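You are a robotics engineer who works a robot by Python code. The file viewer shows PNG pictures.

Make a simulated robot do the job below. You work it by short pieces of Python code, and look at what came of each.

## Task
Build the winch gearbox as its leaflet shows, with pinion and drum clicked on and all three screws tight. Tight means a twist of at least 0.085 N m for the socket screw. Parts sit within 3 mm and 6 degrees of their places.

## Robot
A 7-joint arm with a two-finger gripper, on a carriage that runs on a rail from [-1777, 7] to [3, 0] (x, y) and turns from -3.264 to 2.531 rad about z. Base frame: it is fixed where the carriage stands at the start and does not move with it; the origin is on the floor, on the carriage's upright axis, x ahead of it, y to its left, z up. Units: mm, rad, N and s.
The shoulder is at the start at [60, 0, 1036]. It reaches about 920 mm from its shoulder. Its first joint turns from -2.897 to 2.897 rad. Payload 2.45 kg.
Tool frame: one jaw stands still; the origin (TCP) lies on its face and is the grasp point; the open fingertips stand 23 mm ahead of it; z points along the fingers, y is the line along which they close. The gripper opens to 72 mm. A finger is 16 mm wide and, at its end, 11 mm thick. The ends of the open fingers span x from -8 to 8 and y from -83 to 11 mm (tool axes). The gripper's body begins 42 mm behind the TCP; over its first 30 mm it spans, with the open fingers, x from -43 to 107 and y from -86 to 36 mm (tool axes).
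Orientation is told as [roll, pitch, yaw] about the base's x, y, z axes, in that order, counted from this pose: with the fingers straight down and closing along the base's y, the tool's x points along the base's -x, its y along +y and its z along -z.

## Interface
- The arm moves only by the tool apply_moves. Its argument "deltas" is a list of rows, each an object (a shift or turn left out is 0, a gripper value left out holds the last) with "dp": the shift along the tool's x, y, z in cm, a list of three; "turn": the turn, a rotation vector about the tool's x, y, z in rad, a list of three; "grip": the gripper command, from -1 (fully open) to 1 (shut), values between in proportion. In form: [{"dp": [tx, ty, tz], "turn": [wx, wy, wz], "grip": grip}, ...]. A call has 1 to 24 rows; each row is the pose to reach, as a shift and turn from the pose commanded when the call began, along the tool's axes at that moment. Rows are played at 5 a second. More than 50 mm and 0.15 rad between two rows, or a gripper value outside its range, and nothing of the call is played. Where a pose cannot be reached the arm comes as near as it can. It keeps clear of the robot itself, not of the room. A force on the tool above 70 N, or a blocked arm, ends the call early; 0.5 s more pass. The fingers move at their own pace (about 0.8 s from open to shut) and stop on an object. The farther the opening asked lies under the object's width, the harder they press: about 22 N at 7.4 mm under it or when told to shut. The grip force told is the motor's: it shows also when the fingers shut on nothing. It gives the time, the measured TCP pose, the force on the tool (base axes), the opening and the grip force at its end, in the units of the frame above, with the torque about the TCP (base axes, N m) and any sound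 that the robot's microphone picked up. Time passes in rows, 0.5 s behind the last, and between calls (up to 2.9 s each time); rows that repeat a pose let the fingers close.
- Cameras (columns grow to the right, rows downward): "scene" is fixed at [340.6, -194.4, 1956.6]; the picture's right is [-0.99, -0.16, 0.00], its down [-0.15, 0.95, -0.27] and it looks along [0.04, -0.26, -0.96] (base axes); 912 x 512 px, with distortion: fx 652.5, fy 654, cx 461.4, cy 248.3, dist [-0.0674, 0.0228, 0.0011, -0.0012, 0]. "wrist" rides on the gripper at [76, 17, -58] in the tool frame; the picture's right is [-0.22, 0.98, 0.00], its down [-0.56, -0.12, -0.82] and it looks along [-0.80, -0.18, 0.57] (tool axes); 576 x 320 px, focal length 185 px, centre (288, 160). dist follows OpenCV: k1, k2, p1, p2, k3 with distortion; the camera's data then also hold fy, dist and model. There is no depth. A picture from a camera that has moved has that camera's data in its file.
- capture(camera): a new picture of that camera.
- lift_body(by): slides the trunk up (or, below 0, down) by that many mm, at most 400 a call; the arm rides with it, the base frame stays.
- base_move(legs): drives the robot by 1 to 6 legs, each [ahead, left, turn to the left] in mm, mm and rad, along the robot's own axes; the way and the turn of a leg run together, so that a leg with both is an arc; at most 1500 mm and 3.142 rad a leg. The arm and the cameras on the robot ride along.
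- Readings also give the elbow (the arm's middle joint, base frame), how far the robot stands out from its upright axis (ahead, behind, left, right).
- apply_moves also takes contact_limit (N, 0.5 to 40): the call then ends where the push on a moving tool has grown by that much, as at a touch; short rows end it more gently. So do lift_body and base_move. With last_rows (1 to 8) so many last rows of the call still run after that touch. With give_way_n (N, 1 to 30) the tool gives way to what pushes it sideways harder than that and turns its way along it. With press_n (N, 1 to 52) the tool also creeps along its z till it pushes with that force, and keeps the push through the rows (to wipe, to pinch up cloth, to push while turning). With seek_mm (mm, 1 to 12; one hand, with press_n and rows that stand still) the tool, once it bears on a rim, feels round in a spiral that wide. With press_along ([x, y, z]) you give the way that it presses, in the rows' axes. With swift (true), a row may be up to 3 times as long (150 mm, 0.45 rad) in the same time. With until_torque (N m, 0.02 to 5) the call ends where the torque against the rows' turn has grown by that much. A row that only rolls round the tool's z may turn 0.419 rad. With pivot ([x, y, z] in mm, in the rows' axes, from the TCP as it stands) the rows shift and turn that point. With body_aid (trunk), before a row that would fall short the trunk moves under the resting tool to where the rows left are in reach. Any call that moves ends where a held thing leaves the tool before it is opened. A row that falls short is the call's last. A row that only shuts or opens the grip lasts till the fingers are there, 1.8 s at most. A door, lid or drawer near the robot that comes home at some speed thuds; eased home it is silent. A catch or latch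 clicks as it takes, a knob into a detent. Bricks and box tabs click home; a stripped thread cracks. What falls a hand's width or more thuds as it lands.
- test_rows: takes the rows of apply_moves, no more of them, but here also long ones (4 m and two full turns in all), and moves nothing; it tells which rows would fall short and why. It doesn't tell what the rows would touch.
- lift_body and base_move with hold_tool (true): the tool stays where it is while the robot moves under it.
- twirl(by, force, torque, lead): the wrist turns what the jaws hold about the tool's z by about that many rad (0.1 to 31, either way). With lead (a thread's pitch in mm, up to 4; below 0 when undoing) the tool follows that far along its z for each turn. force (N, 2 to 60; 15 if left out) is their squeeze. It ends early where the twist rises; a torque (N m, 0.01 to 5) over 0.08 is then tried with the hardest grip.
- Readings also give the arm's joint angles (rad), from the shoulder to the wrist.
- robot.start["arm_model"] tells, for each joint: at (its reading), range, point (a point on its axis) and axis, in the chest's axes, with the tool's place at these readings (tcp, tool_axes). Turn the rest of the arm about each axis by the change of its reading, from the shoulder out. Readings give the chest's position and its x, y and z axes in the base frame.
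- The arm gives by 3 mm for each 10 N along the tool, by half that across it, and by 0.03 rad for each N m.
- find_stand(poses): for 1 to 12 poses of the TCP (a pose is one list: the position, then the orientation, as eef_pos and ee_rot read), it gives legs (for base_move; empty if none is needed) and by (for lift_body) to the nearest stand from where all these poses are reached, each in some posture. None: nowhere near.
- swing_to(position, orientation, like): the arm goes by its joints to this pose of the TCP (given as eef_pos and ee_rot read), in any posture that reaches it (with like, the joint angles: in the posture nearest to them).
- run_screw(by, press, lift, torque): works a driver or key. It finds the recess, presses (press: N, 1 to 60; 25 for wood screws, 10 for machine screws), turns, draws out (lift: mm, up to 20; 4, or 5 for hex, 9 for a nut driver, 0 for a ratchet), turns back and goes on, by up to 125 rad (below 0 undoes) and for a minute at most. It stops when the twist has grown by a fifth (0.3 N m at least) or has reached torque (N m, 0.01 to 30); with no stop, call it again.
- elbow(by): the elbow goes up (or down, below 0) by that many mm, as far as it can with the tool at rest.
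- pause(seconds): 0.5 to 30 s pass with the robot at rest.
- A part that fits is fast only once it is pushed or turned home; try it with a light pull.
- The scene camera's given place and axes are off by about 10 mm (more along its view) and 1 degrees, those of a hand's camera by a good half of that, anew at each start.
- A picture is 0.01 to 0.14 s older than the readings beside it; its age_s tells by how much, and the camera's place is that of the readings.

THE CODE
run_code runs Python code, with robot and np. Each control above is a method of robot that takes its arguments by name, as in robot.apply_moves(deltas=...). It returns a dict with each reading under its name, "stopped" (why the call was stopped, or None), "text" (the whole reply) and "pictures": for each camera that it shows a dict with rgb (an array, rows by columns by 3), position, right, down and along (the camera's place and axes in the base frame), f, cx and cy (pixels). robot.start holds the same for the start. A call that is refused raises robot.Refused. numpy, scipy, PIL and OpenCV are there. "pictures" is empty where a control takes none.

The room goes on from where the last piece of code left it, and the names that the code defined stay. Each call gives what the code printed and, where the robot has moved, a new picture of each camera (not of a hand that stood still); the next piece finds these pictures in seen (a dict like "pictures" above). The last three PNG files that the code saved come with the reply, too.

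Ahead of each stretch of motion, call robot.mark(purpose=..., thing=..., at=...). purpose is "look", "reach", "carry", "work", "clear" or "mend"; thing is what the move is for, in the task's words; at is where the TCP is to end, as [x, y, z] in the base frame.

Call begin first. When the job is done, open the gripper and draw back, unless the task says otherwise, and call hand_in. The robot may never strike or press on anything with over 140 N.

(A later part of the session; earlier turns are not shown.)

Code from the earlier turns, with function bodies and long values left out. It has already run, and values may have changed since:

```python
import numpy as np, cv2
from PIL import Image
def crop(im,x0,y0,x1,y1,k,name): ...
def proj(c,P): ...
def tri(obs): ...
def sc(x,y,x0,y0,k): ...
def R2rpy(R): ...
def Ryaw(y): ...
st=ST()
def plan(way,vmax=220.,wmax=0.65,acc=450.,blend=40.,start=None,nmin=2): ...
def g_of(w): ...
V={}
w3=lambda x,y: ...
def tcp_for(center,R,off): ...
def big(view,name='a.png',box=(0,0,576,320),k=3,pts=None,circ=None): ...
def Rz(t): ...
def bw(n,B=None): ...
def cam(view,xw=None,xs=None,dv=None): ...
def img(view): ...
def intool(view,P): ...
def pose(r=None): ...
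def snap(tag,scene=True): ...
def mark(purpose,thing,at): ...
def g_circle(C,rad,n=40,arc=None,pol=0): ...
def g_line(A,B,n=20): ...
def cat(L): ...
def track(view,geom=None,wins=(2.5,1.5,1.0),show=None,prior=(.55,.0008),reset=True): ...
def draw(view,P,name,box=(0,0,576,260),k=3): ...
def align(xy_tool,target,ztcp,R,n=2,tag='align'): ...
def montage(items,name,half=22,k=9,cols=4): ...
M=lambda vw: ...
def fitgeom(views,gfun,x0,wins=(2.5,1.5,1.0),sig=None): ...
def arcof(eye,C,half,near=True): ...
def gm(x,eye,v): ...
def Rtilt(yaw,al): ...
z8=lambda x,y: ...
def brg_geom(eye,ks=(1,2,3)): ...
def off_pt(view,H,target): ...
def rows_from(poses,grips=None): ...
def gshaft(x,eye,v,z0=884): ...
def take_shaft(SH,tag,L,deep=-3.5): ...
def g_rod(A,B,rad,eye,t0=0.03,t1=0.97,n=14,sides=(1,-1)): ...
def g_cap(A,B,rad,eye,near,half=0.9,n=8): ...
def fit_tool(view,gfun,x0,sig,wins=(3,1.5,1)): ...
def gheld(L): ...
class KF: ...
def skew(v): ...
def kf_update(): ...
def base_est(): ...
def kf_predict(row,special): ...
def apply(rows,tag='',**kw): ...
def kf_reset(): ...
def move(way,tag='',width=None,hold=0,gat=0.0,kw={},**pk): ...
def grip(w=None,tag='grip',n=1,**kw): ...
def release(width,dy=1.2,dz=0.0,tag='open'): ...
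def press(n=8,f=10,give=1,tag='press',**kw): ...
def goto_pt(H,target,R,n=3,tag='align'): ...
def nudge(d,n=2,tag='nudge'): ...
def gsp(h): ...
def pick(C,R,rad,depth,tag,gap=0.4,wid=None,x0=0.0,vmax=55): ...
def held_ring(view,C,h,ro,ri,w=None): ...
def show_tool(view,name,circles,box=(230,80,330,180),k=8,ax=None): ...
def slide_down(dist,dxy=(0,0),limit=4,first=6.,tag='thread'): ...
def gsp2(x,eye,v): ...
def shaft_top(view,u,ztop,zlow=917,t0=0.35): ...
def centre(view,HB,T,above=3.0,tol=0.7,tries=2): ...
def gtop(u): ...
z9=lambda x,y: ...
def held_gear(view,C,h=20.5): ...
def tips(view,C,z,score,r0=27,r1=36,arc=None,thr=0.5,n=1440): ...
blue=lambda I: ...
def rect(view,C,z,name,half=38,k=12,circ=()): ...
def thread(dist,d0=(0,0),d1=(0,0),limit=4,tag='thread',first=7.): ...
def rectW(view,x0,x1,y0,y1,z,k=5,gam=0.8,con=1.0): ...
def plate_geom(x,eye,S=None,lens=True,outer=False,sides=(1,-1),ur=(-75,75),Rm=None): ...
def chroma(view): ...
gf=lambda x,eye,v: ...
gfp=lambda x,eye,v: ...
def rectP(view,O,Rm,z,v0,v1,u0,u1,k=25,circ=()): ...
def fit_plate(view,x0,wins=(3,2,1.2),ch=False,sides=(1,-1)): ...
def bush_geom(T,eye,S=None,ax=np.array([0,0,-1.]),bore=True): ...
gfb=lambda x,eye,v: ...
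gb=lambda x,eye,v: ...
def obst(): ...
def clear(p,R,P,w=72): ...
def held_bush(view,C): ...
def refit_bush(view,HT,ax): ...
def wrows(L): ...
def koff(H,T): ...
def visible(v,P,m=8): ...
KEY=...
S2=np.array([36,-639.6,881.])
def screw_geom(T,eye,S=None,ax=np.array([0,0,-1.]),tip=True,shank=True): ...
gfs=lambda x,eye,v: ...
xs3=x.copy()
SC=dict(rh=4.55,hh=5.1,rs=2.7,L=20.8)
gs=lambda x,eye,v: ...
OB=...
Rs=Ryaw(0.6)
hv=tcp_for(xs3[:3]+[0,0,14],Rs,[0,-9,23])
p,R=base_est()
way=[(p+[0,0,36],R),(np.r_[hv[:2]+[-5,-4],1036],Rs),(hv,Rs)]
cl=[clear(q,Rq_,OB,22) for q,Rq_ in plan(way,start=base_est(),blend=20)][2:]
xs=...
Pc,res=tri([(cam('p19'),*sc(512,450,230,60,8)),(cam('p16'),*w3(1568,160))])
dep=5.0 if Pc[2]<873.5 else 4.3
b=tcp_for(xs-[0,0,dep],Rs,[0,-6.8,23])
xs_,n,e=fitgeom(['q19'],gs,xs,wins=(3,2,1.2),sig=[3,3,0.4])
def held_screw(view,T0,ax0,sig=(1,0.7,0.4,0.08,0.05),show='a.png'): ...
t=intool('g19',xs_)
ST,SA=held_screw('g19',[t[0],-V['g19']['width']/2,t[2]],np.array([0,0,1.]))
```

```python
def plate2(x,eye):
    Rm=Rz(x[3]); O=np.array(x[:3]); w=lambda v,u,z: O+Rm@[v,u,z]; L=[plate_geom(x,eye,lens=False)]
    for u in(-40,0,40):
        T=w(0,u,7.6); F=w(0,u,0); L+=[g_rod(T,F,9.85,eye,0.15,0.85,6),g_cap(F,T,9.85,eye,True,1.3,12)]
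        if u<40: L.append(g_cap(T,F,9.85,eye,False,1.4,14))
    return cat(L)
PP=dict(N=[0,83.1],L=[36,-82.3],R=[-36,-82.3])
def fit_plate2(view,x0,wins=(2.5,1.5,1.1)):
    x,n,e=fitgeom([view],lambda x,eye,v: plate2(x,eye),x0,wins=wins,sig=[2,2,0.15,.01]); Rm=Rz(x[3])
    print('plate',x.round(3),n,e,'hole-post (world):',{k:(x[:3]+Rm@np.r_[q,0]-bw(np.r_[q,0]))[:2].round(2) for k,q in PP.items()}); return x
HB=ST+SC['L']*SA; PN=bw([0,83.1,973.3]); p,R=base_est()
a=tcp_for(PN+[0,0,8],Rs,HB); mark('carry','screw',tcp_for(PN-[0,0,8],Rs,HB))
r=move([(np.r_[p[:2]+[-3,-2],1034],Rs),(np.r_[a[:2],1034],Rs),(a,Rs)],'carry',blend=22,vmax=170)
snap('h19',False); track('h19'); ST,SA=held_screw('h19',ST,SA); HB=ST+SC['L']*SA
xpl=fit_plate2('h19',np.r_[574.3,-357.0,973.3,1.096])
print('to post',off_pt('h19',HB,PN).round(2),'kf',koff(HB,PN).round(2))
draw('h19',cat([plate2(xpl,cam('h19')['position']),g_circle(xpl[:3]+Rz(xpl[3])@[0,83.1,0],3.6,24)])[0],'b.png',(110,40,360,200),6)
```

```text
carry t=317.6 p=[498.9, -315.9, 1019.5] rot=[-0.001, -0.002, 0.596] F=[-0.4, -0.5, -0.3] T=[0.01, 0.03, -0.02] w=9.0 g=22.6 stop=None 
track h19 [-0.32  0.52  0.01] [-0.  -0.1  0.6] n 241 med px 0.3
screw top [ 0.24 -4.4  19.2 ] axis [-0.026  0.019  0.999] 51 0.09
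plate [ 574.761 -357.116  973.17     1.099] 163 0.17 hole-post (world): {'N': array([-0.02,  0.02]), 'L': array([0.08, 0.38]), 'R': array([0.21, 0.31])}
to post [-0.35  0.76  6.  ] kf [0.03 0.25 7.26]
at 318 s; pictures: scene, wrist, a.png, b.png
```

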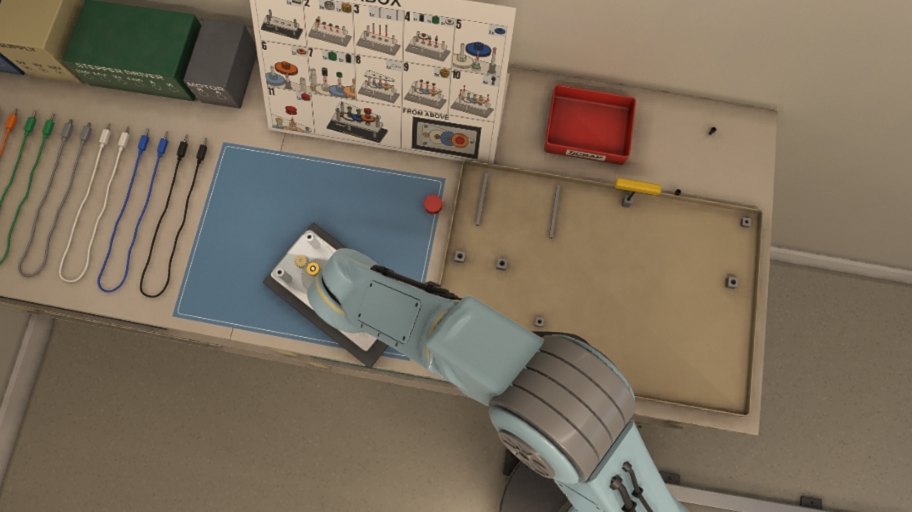

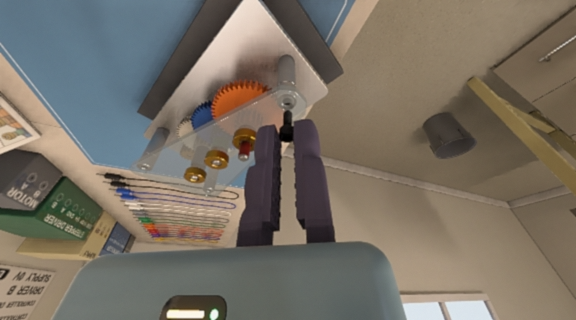

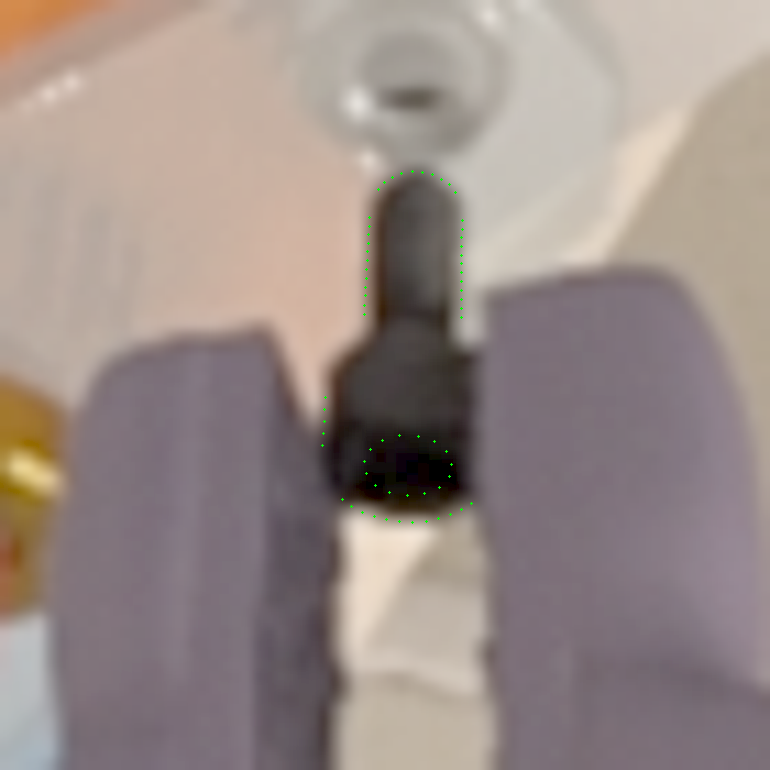

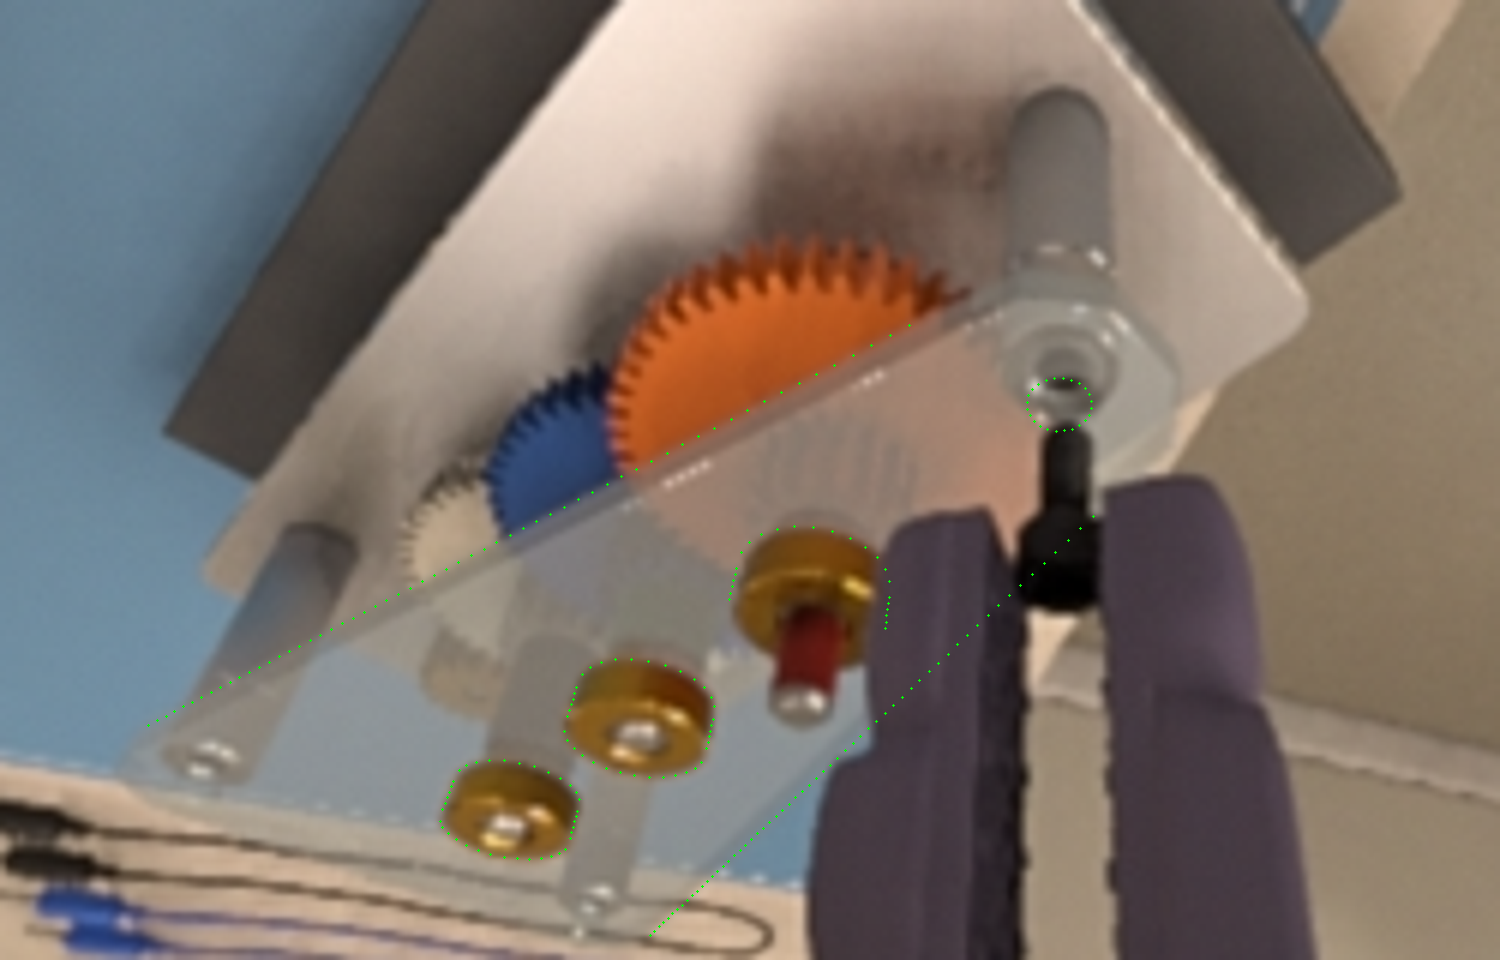

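```python
r=apply(wrows([(0.1,-0.45,-z) for z in (1.5,4,6,8,10,12,13.5,15,16.5,18,19.5)]),'insert',contact_limit=2.5)
snap('i19',False); track('i19'); ST2,SA2=held_screw('i19',ST,SA,show=None)
print('tip to post top',off_pt('i19',HB,bw([0,83.1,967.4])).round(2))
big('i19','b.png',(220,60,340,170),8)
```

```text
insert t=320.4 p=[498.7, -317.2, 1002.3] rot=[-0.003, -0.002, 0.596] F=[-0.1, 1.0, 0.6] T=[-0.04, -0.02, -0.03] w=9.0 g=22.4 stop=stopped in row 11: the force on the tool changed by as much as was asked; the commanded pose now lies on the row's line, as far along as the tool got stopped in row 11: the force on the tool changed by as much as was asked; the commanded pose now lies on the row's line, as far along as the tool got
track i19 [-0.21  0.76 -0.63] [ 0.1 -0.1  0.6] n 220 med px 0.29
screw top [ 0.1  -4.4  19.14] axis [-0.021  0.01   1.   ] 41 0.11
tip to post top [ 0.24  0.46 -5.57]
at 320 s; pictures: scene, wrist, b.png
```

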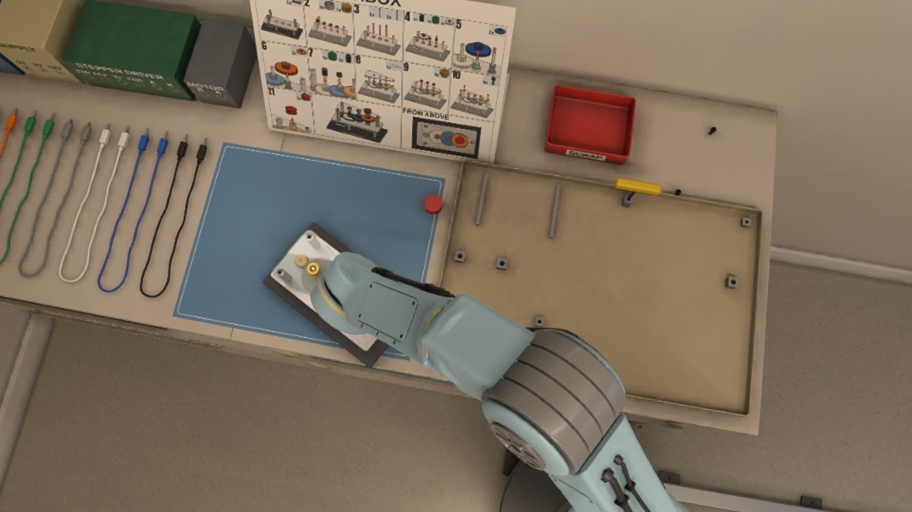

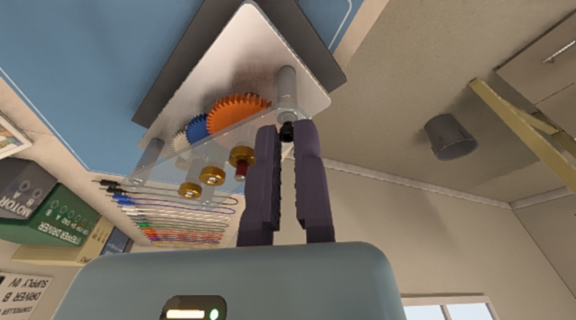

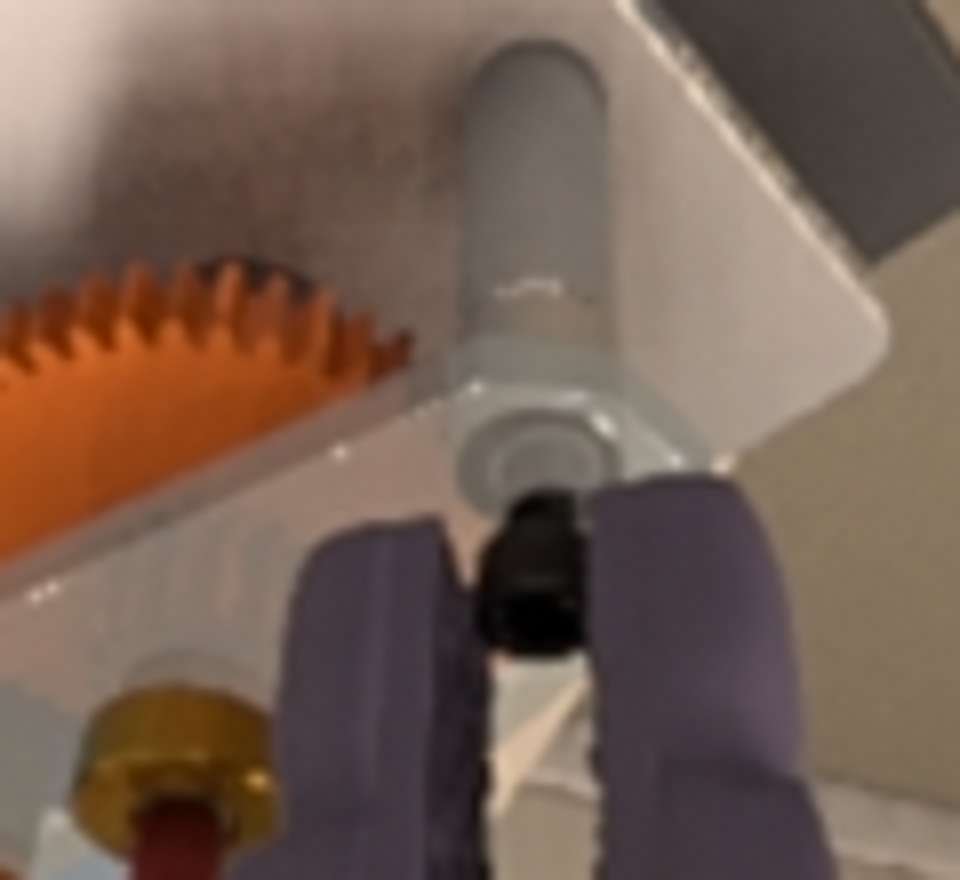

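```python
mark('work','screw',pose()[0]-[0,0,2.5])
r=robot.twirl(by=17.0,force=15,lead=0.9); print(r['text']); st.r=r; kf_reset()
snap('j19'); track('j19')
def seat_screw(view,P,z0,show='b.png'):
    x,n,e=fitgeom([view],lambda x,eye,v: cat([g_cap(np.array(x),np.array(x)-[0,0,5],SC['rh']-0.15,eye,False,1.4,18),g_rod(np.array(x),np.array(x)-[0,0,SC['hh']],SC['rh'],eye,0.15,0.85,6),g_cap(np.array(x)-[0,0,SC['hh']],np.array(x),SC['rh'],eye,True,1.4,16)]),[P[0],P[1],z0],wins=(3,2,1.2),sig=[0.25,0.25,3])
    print('head top',x.round(2),n,e,'gap to plate',round(x[2]-SC['hh']-973.3,2))
    if show:
        u,v_=proj(cam(view),x)[0]; big(view,show,(int(u)-35,int(v_)-40,int(u)+35,int(v_)+30),11,circ=[(x,SC['rh']),(x-[0,0,SC['hh']],SC['rh'])])
    return x
xN=seat_screw('j19',PN,980.3)
```

```text
time: 368.2
eef_pos: [500.9, -319.0, 1006.2]
ee_rot: [0.021, 0.007, 2.215]
contact_force: [0.2, 1.3, -0.4]
mean force: [0.05, -0.09, 0.36]
torque: [0.0, 0.01, 0.04]
width: 0.1
grip_force: 16.5
joint angles: [-0.644, 0.937, -1.031, 1.703, 0.555, 1.232, 2.457]
elbow: [391.1, -43.5, 1326.3]
trunk travel left (down, up): [-586.0, 4.0]
robot x, y, heading: [-0.6, 2.3, -0.584]
stands out: [691.0, 1733.0, 262.0, 1183.0]
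chest position: [-1.1, -0.2, 1102.1]
chest axes: [[0.8369, -0.5473, 0.0], [0.5473, 0.8369, 0.0], [0.0, 0.0, 1.0]]
fingers rolled: 6.772
strokes: 3
stopped: the grip shut on nothing
track j19 [-0.12 -0.88 -0.16] [-0.  -0.   0.1] n 71 med px 0.28
head top [ 500.68 -319.42  978.91] 11 0.2 gap to plate 0.51
at 368 s; pictures: scene, wrist, b.png
```

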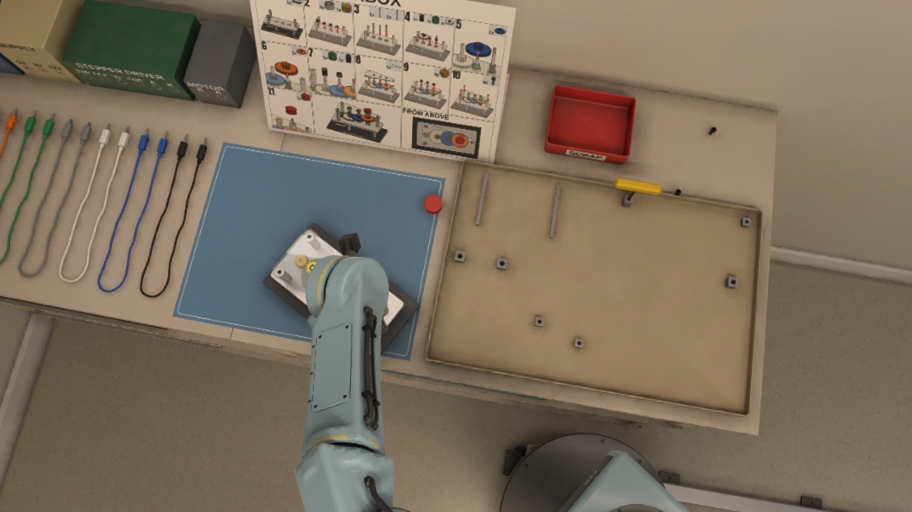

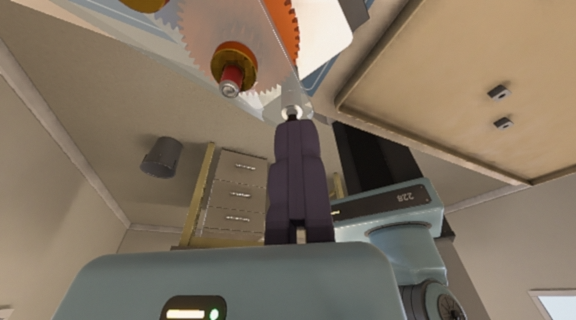

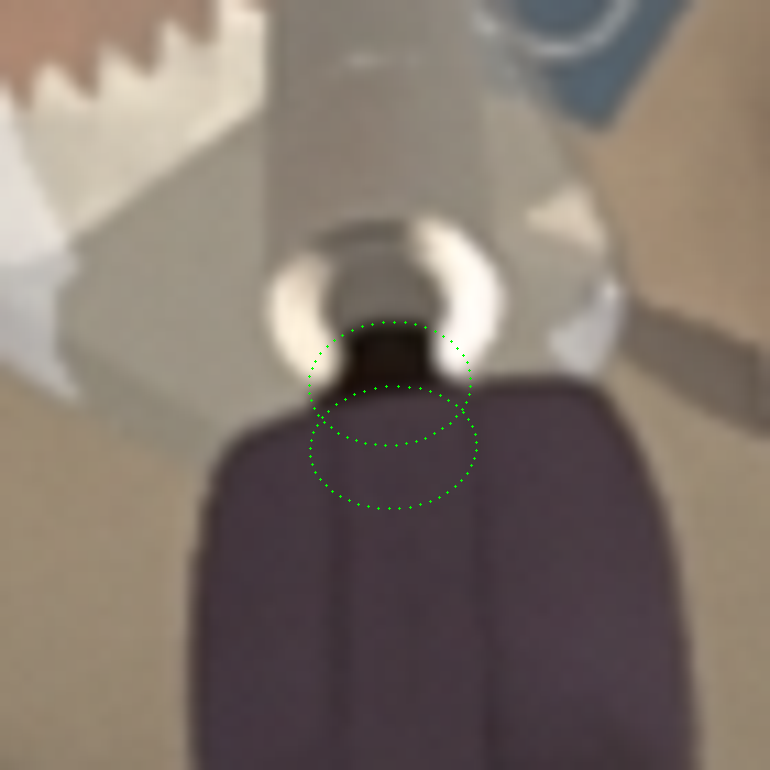

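```python
p,R=base_est(); mark('clear','screw',p+[0,0,26])
r=move([(p+R@[0,5,0]+[0,0,26],R)],'up',width=20,gat=0.3,vmax=90)
snap('k19'); track('k19',show='a.png')
xN=seat_screw('k19',PN,981.5); xpl=fit_plate2('k19',xpl)
```

```text
up t=369.3 p=[496.7, -322.7, 1032.4] rot=[0.021, 0.007, 2.215] F=[0.5, 0.4, 0.5] T=[0.01, 0.01, -0.03] w=19.9 g=0.0 stop=None 
track k19 [-0.52 -1.28 -0.17] [-0.2  0.   0.1] n 86 med px 0.38
head top [ 500.97 -319.53  982.71] 39 0.3 gap to plate 4.31
plate [ 574.893 -358.185  972.94     1.091] 70 0.31 hole-post (world): {'N': array([ 0.41, -0.47]), 'L': array([ 0.16, -1.39]), 'R': array([-0.2, -1.2])}
at 369 s; pictures: scene, wrist, a.png, b.png
```

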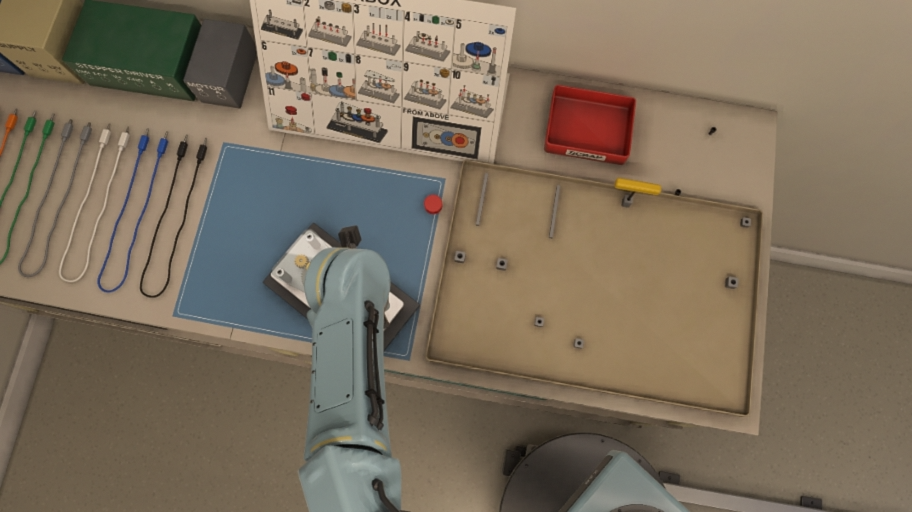

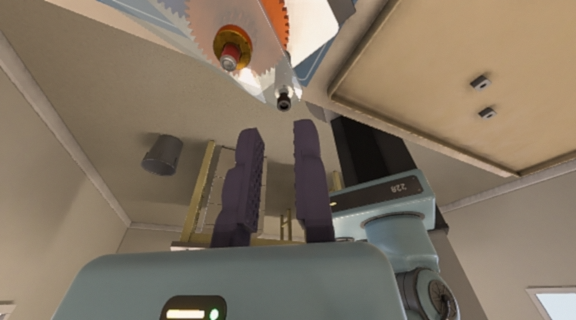

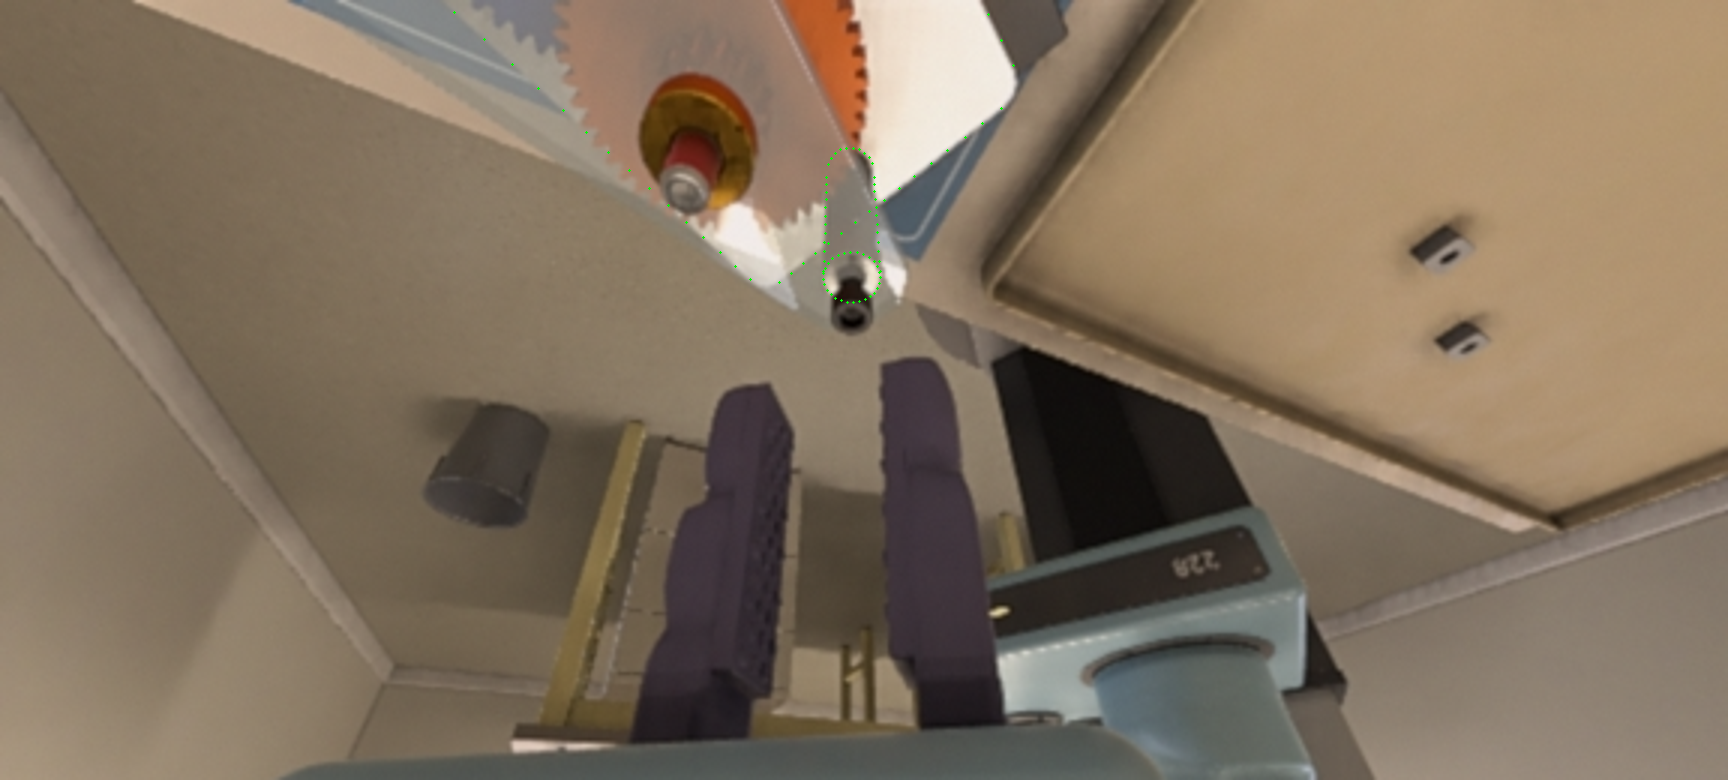

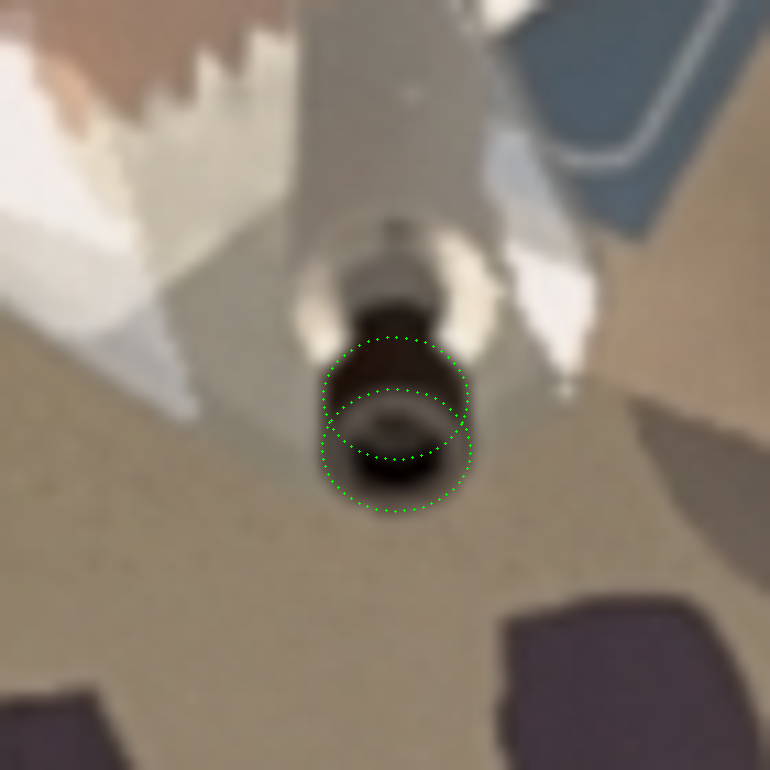

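```python
montage([(v,S2-[0,0,2]) for v in ['p4','g7','p7','p17','g17','v1','S_p11','S_p15']],'a.png',half=22,k=9)
big('p4','b.png',(0,60,400,260),4)
```

```text
at 369 s; pictures: a.png, b.png
```

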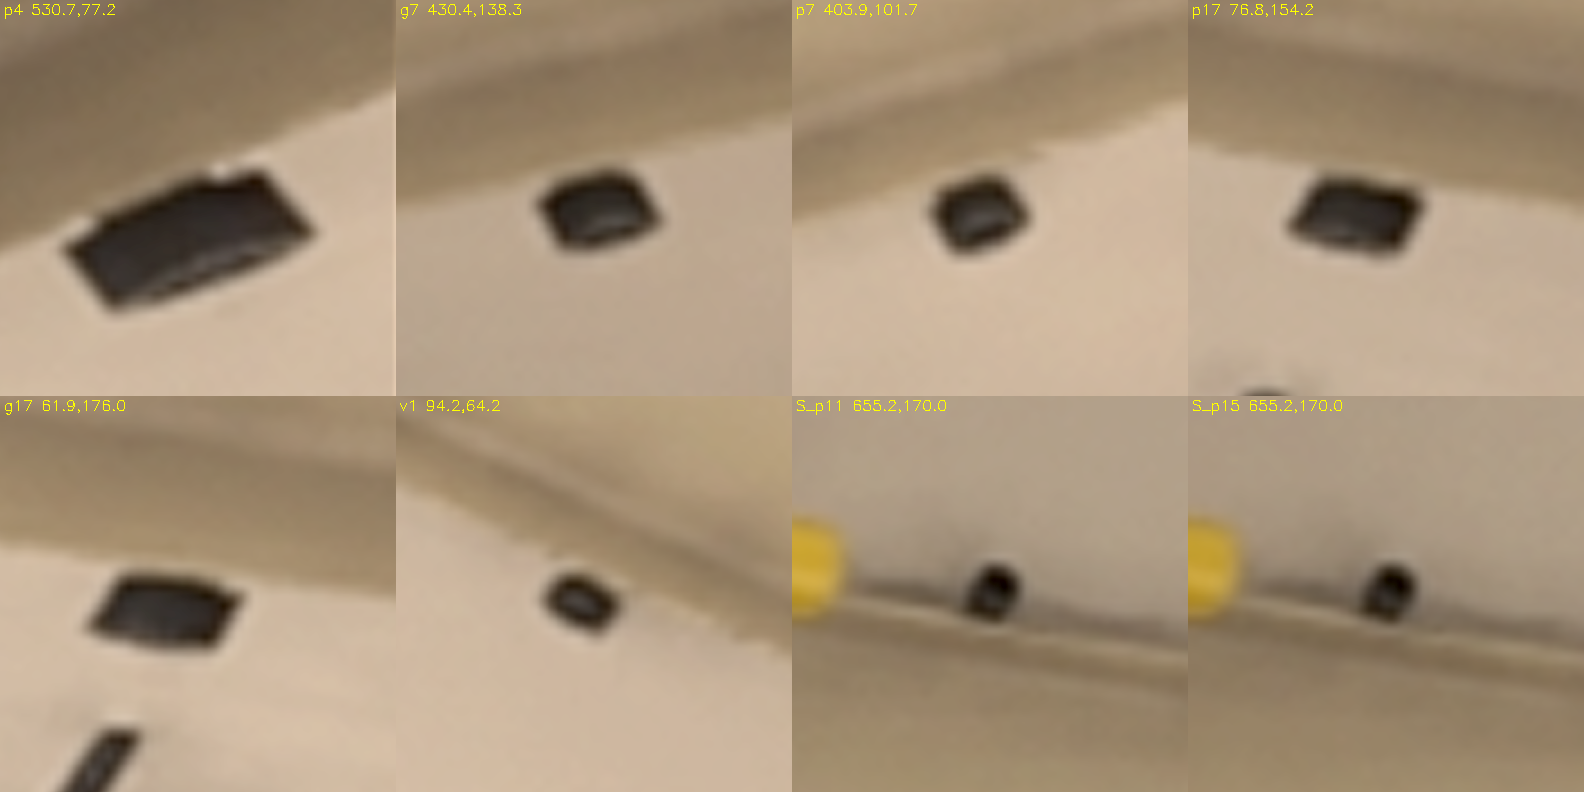

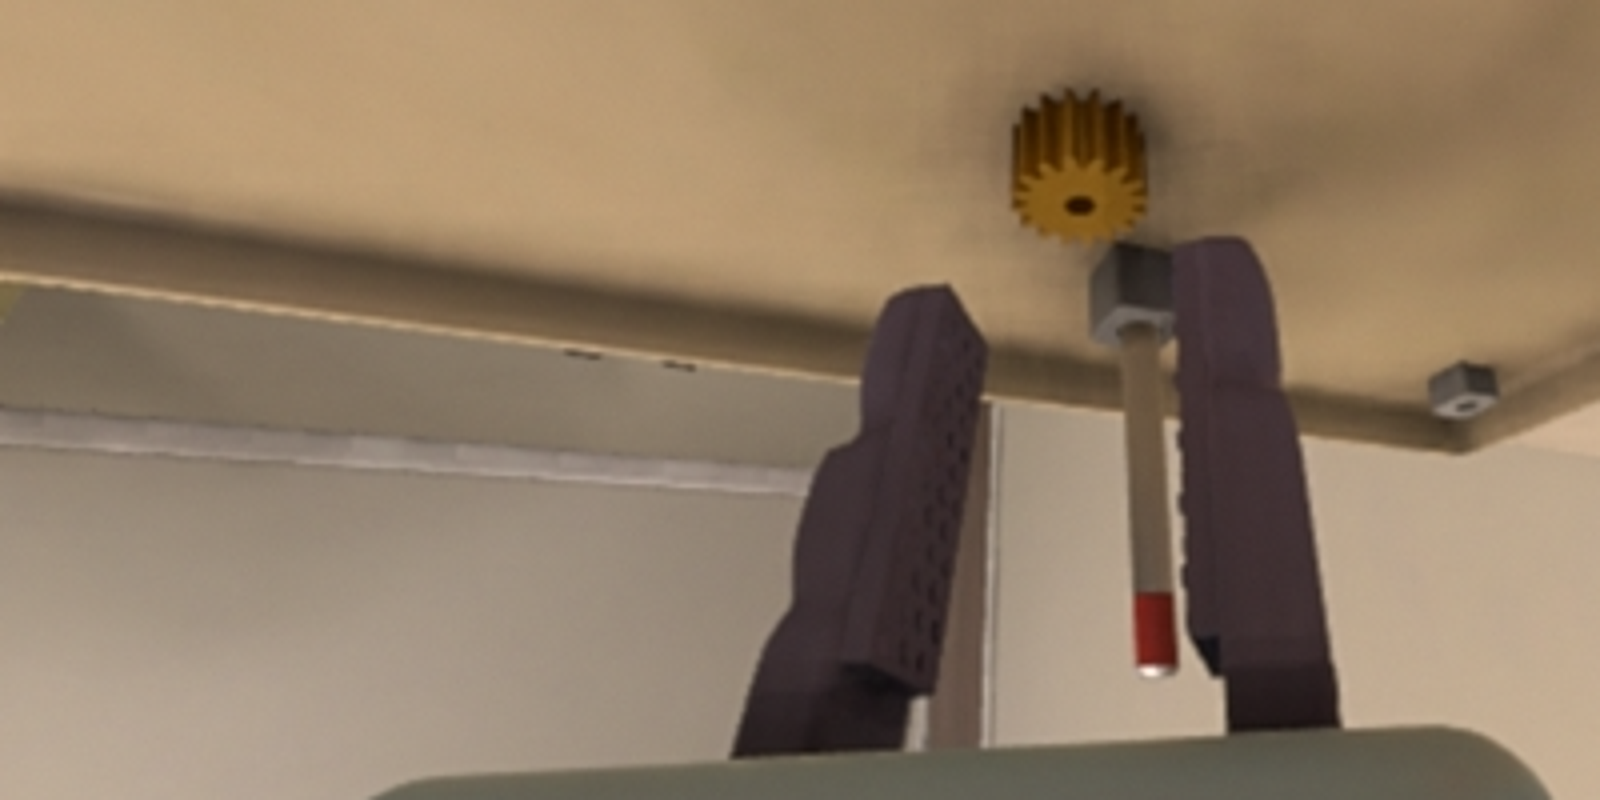

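```python
gw=lambda x,eye,v: cat([g_line([-40,x[0]-76*x[2],x[1]],[25,x[0]-11*x[2],x[1]],30),g_line([47,x[0]+11*x[2],x[1]],[80,x[0]+44*x[2],x[1]],16)])
for vv,z0 in [(['p4','g7','p7','p17','g17','v1','p18','g18'],878),(['p4','g7','p7','p17','g17','v1','p18','g18','S_p11','S_p15'],878)]:
    xw,n,e=fitgeom(vv,gw,[-630,z0,0],wins=(4,3,2,1.2),sig=[5,5,.02]); print(xw.round(3),n,e)
gh=lambda x,eye,v: (lambda T,F: cat([g_cap(T,F,SC['rh'],eye,False,1.3,14),g_rod(T,F,SC['rh'],eye,0.15,0.85,6)]))(np.array(x),np.array(x)-[0,0,SC['hh']])
xs2,n,e=fitgeom(['p4','g7','p7','p17','g17','v1','S_p11','S_p15'],gh,S2,wins=(3,2,1.2),sig=[3,3,0.3]); print(xs2.round(2),n,e)
Image.fromarray(np.hstack([rectW('S_p11',10,180,-670,-580,878,k=5),rectW('S_p11',10,180,-670,-580,951,k=5)])).save('a.png')
tiles=[]
for v in ['p4','p17','v1','S_p11']:
    u,v_=proj(cam(v),xs2)[0]; u=min(max(u,40),(535 if v[0]!='S' else 900)); draw(v,cat([gw(xw,0,v),gh(xs2,cam(v)['position'],v)])[0],'t.png',(int(u)-40,int(v_)-30,int(u)+40,int(v_)+30),5); tiles.append(np.array(Image.open('t.png')))
Image.fromarray(np.hstack(tiles)).save('t.png')
```

```text
[-630.946  880.063    0.009] 296 0.36
[-633.864  878.85     0.009] 399 0.38
[  34.35 -640.64  883.07] 193 0.33
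at 369 s; pictures: a.png, t.png
```

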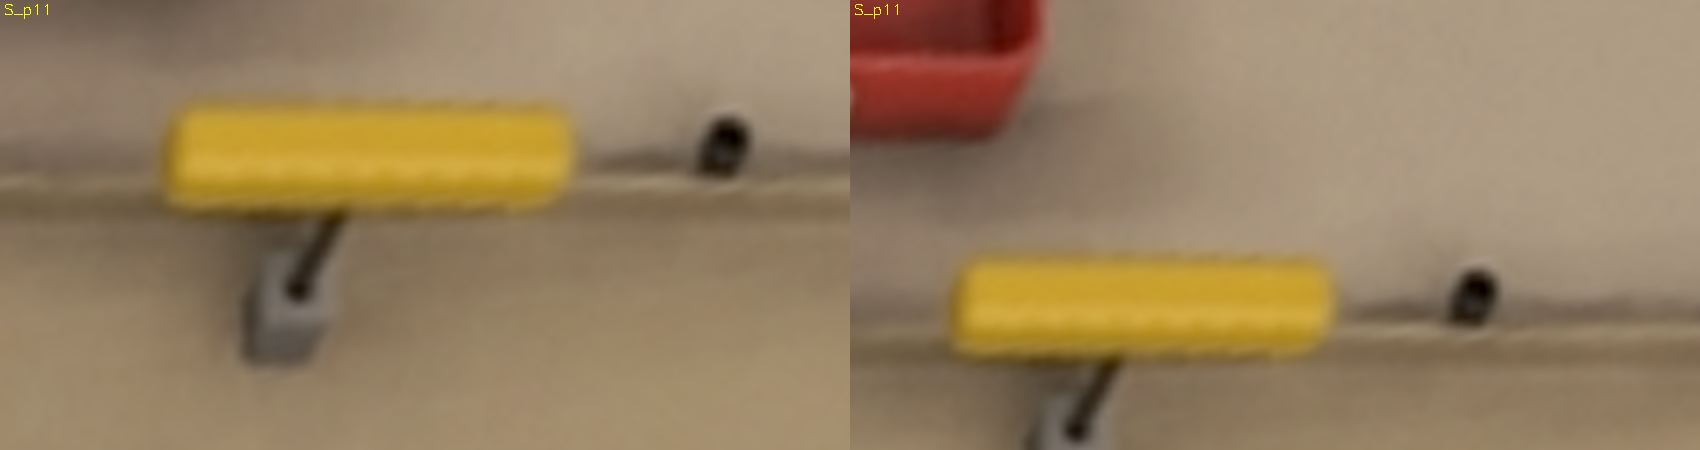

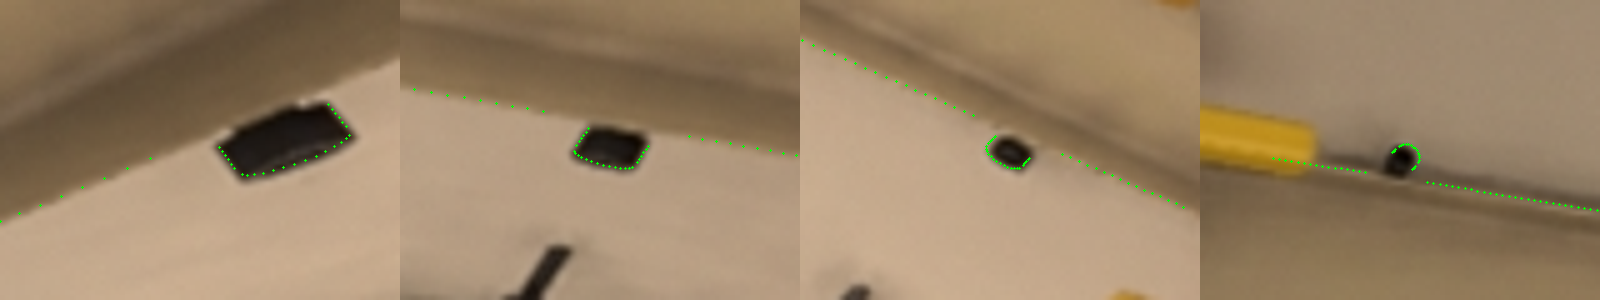

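```python
Rs=Ryaw(-1.55); P2=np.array([34.8,-640.2,882.5]); hv=tcp_for(P2+[0,0,19],Rs,[3,-8,23]); p,R=base_est()
mark('reach','screw',hv)
way=[(np.array([330,-440,1036.]),Ryaw(0.75)),(np.array([120,-585,1030.]),Ryaw(-0.75)),(np.r_[hv[:2]+[-3,0],1000],Rs),(hv,Rs)]
ps=plan(way,start=base_est(),blend=30,wmax=0.7); print(len(ps),min(min(clear(q,Rq_,KEY,20).values()) for q,Rq_ in ps))
def run(ps,tag,split=None,width=None,gat=0):
    gr=[None]*len(ps)
    if width is not None: gr[gat]=g_of(width)
    cuts=[0]+([split] if split else [])+[len(ps)]
    for a_,b_ in zip(cuts,cuts[1:]):
        r=apply(rows_from(ps[a_:b_],gr[a_:b_]),tag)
        if r['stopped']: break
    return r
print([round(R2rpy(Rq_)[2],2) for q,Rq_ in ps])
print(robot.test_rows(deltas=rows_from(ps[:22]))['text'][:300])
```

```text
32 9.4
[np.float64(2.19), np.float64(2.11), np.float64(1.98), np.float64(1.84), np.float64(1.71), np.float64(1.57), np.float64(1.44), np.float64(1.3), np.float64(1.16), np.float64(1.03), np.float64(0.89), np.float64(0.76), np.float64(0.62), np.float64(0.48), np.float64(0.35), np.float64(0.21), np.float64(0.08), np.float64(-0.06), np.float64(-0.19), np.float64(-0.33), np.float64(-0.47), np.float64(-0.6), np.float64(-0.74), np.float64(-0.87), np.float64(-1.01), np.float64(-1.15), np.float64(-1.28), np.float64(-1.42), np.float64(-1.55), np.float64(-1.55), np.float64(-1.55), np.float64(-1.55)]
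would fall short: row 21, 22 (row 21: joint 6, 7 at its end (1 is at the shoulder); short by 19.0 mm and 0.122 rad; another posture of the arm reaches the last pose; with body_aid the robot looks for a place from which the rows are in reach)
at 369 s; pictures: scene, wrist
```

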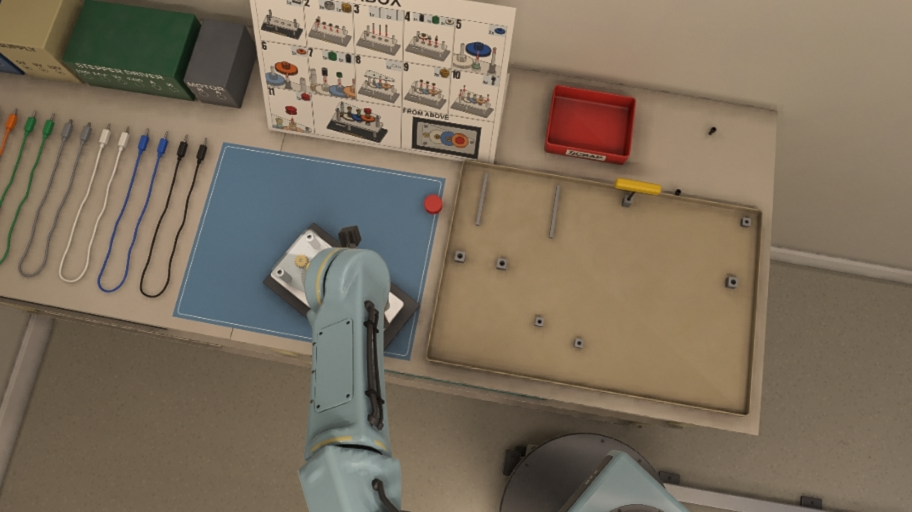

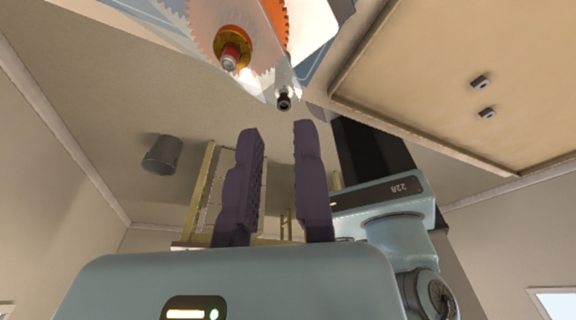

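```python
way=[(np.array([330,-440,1036.]),Ryaw(3.15)),(np.r_[hv[:2]+[0,6],1020],Rs),(hv,Rs)]
ps=plan(way,start=base_est(),blend=35,wmax=0.7); print(len(ps),min(min(clear(q,Rq_,KEY,20).values()) for q,Rq_ in ps))
tr=robot.test_rows(deltas=rows_from(ps[:24]))['text']; print(tr[:300])
if 'every row' in tr and len(ps)<=24:
    r=run(ps,'toscrew'); print(r['joint angles'],r['elbow'])
    snap('p20')
    xs,n,e=fitgeom(['p20'],gh,P2,wins=(4,3,2,1.2),sig=[3,3,1]); print(xs.round(2),n,e)
    draw('p20',cat([gh(xs,cam('p20')['position'],0),gw(xw,0,0)])[0],'b.png',(220,50,350,170),8)
    crop(V['p20']['s']['rgb'],255,210,435,375,6,'a.png')
```

```text
23 9.4
every row is in reach
toscrew t=374.4 p=[42.0, -641.6, 925.6] rot=[0.0, -0.002, -1.554] F=[-0.5, 0.3, -0.1] T=[0.03, -0.01, 0.01] w=19.9 g=0.1 stop=None 
[0.878, 0.96, -0.22, 1.403, 0.005, 0.939, -0.459] [79.7, -382.7, 1298.2]
[  34.67 -639.8   883.78] 26 0.18
at 374 s; pictures: scene, wrist, b.png, a.png
```

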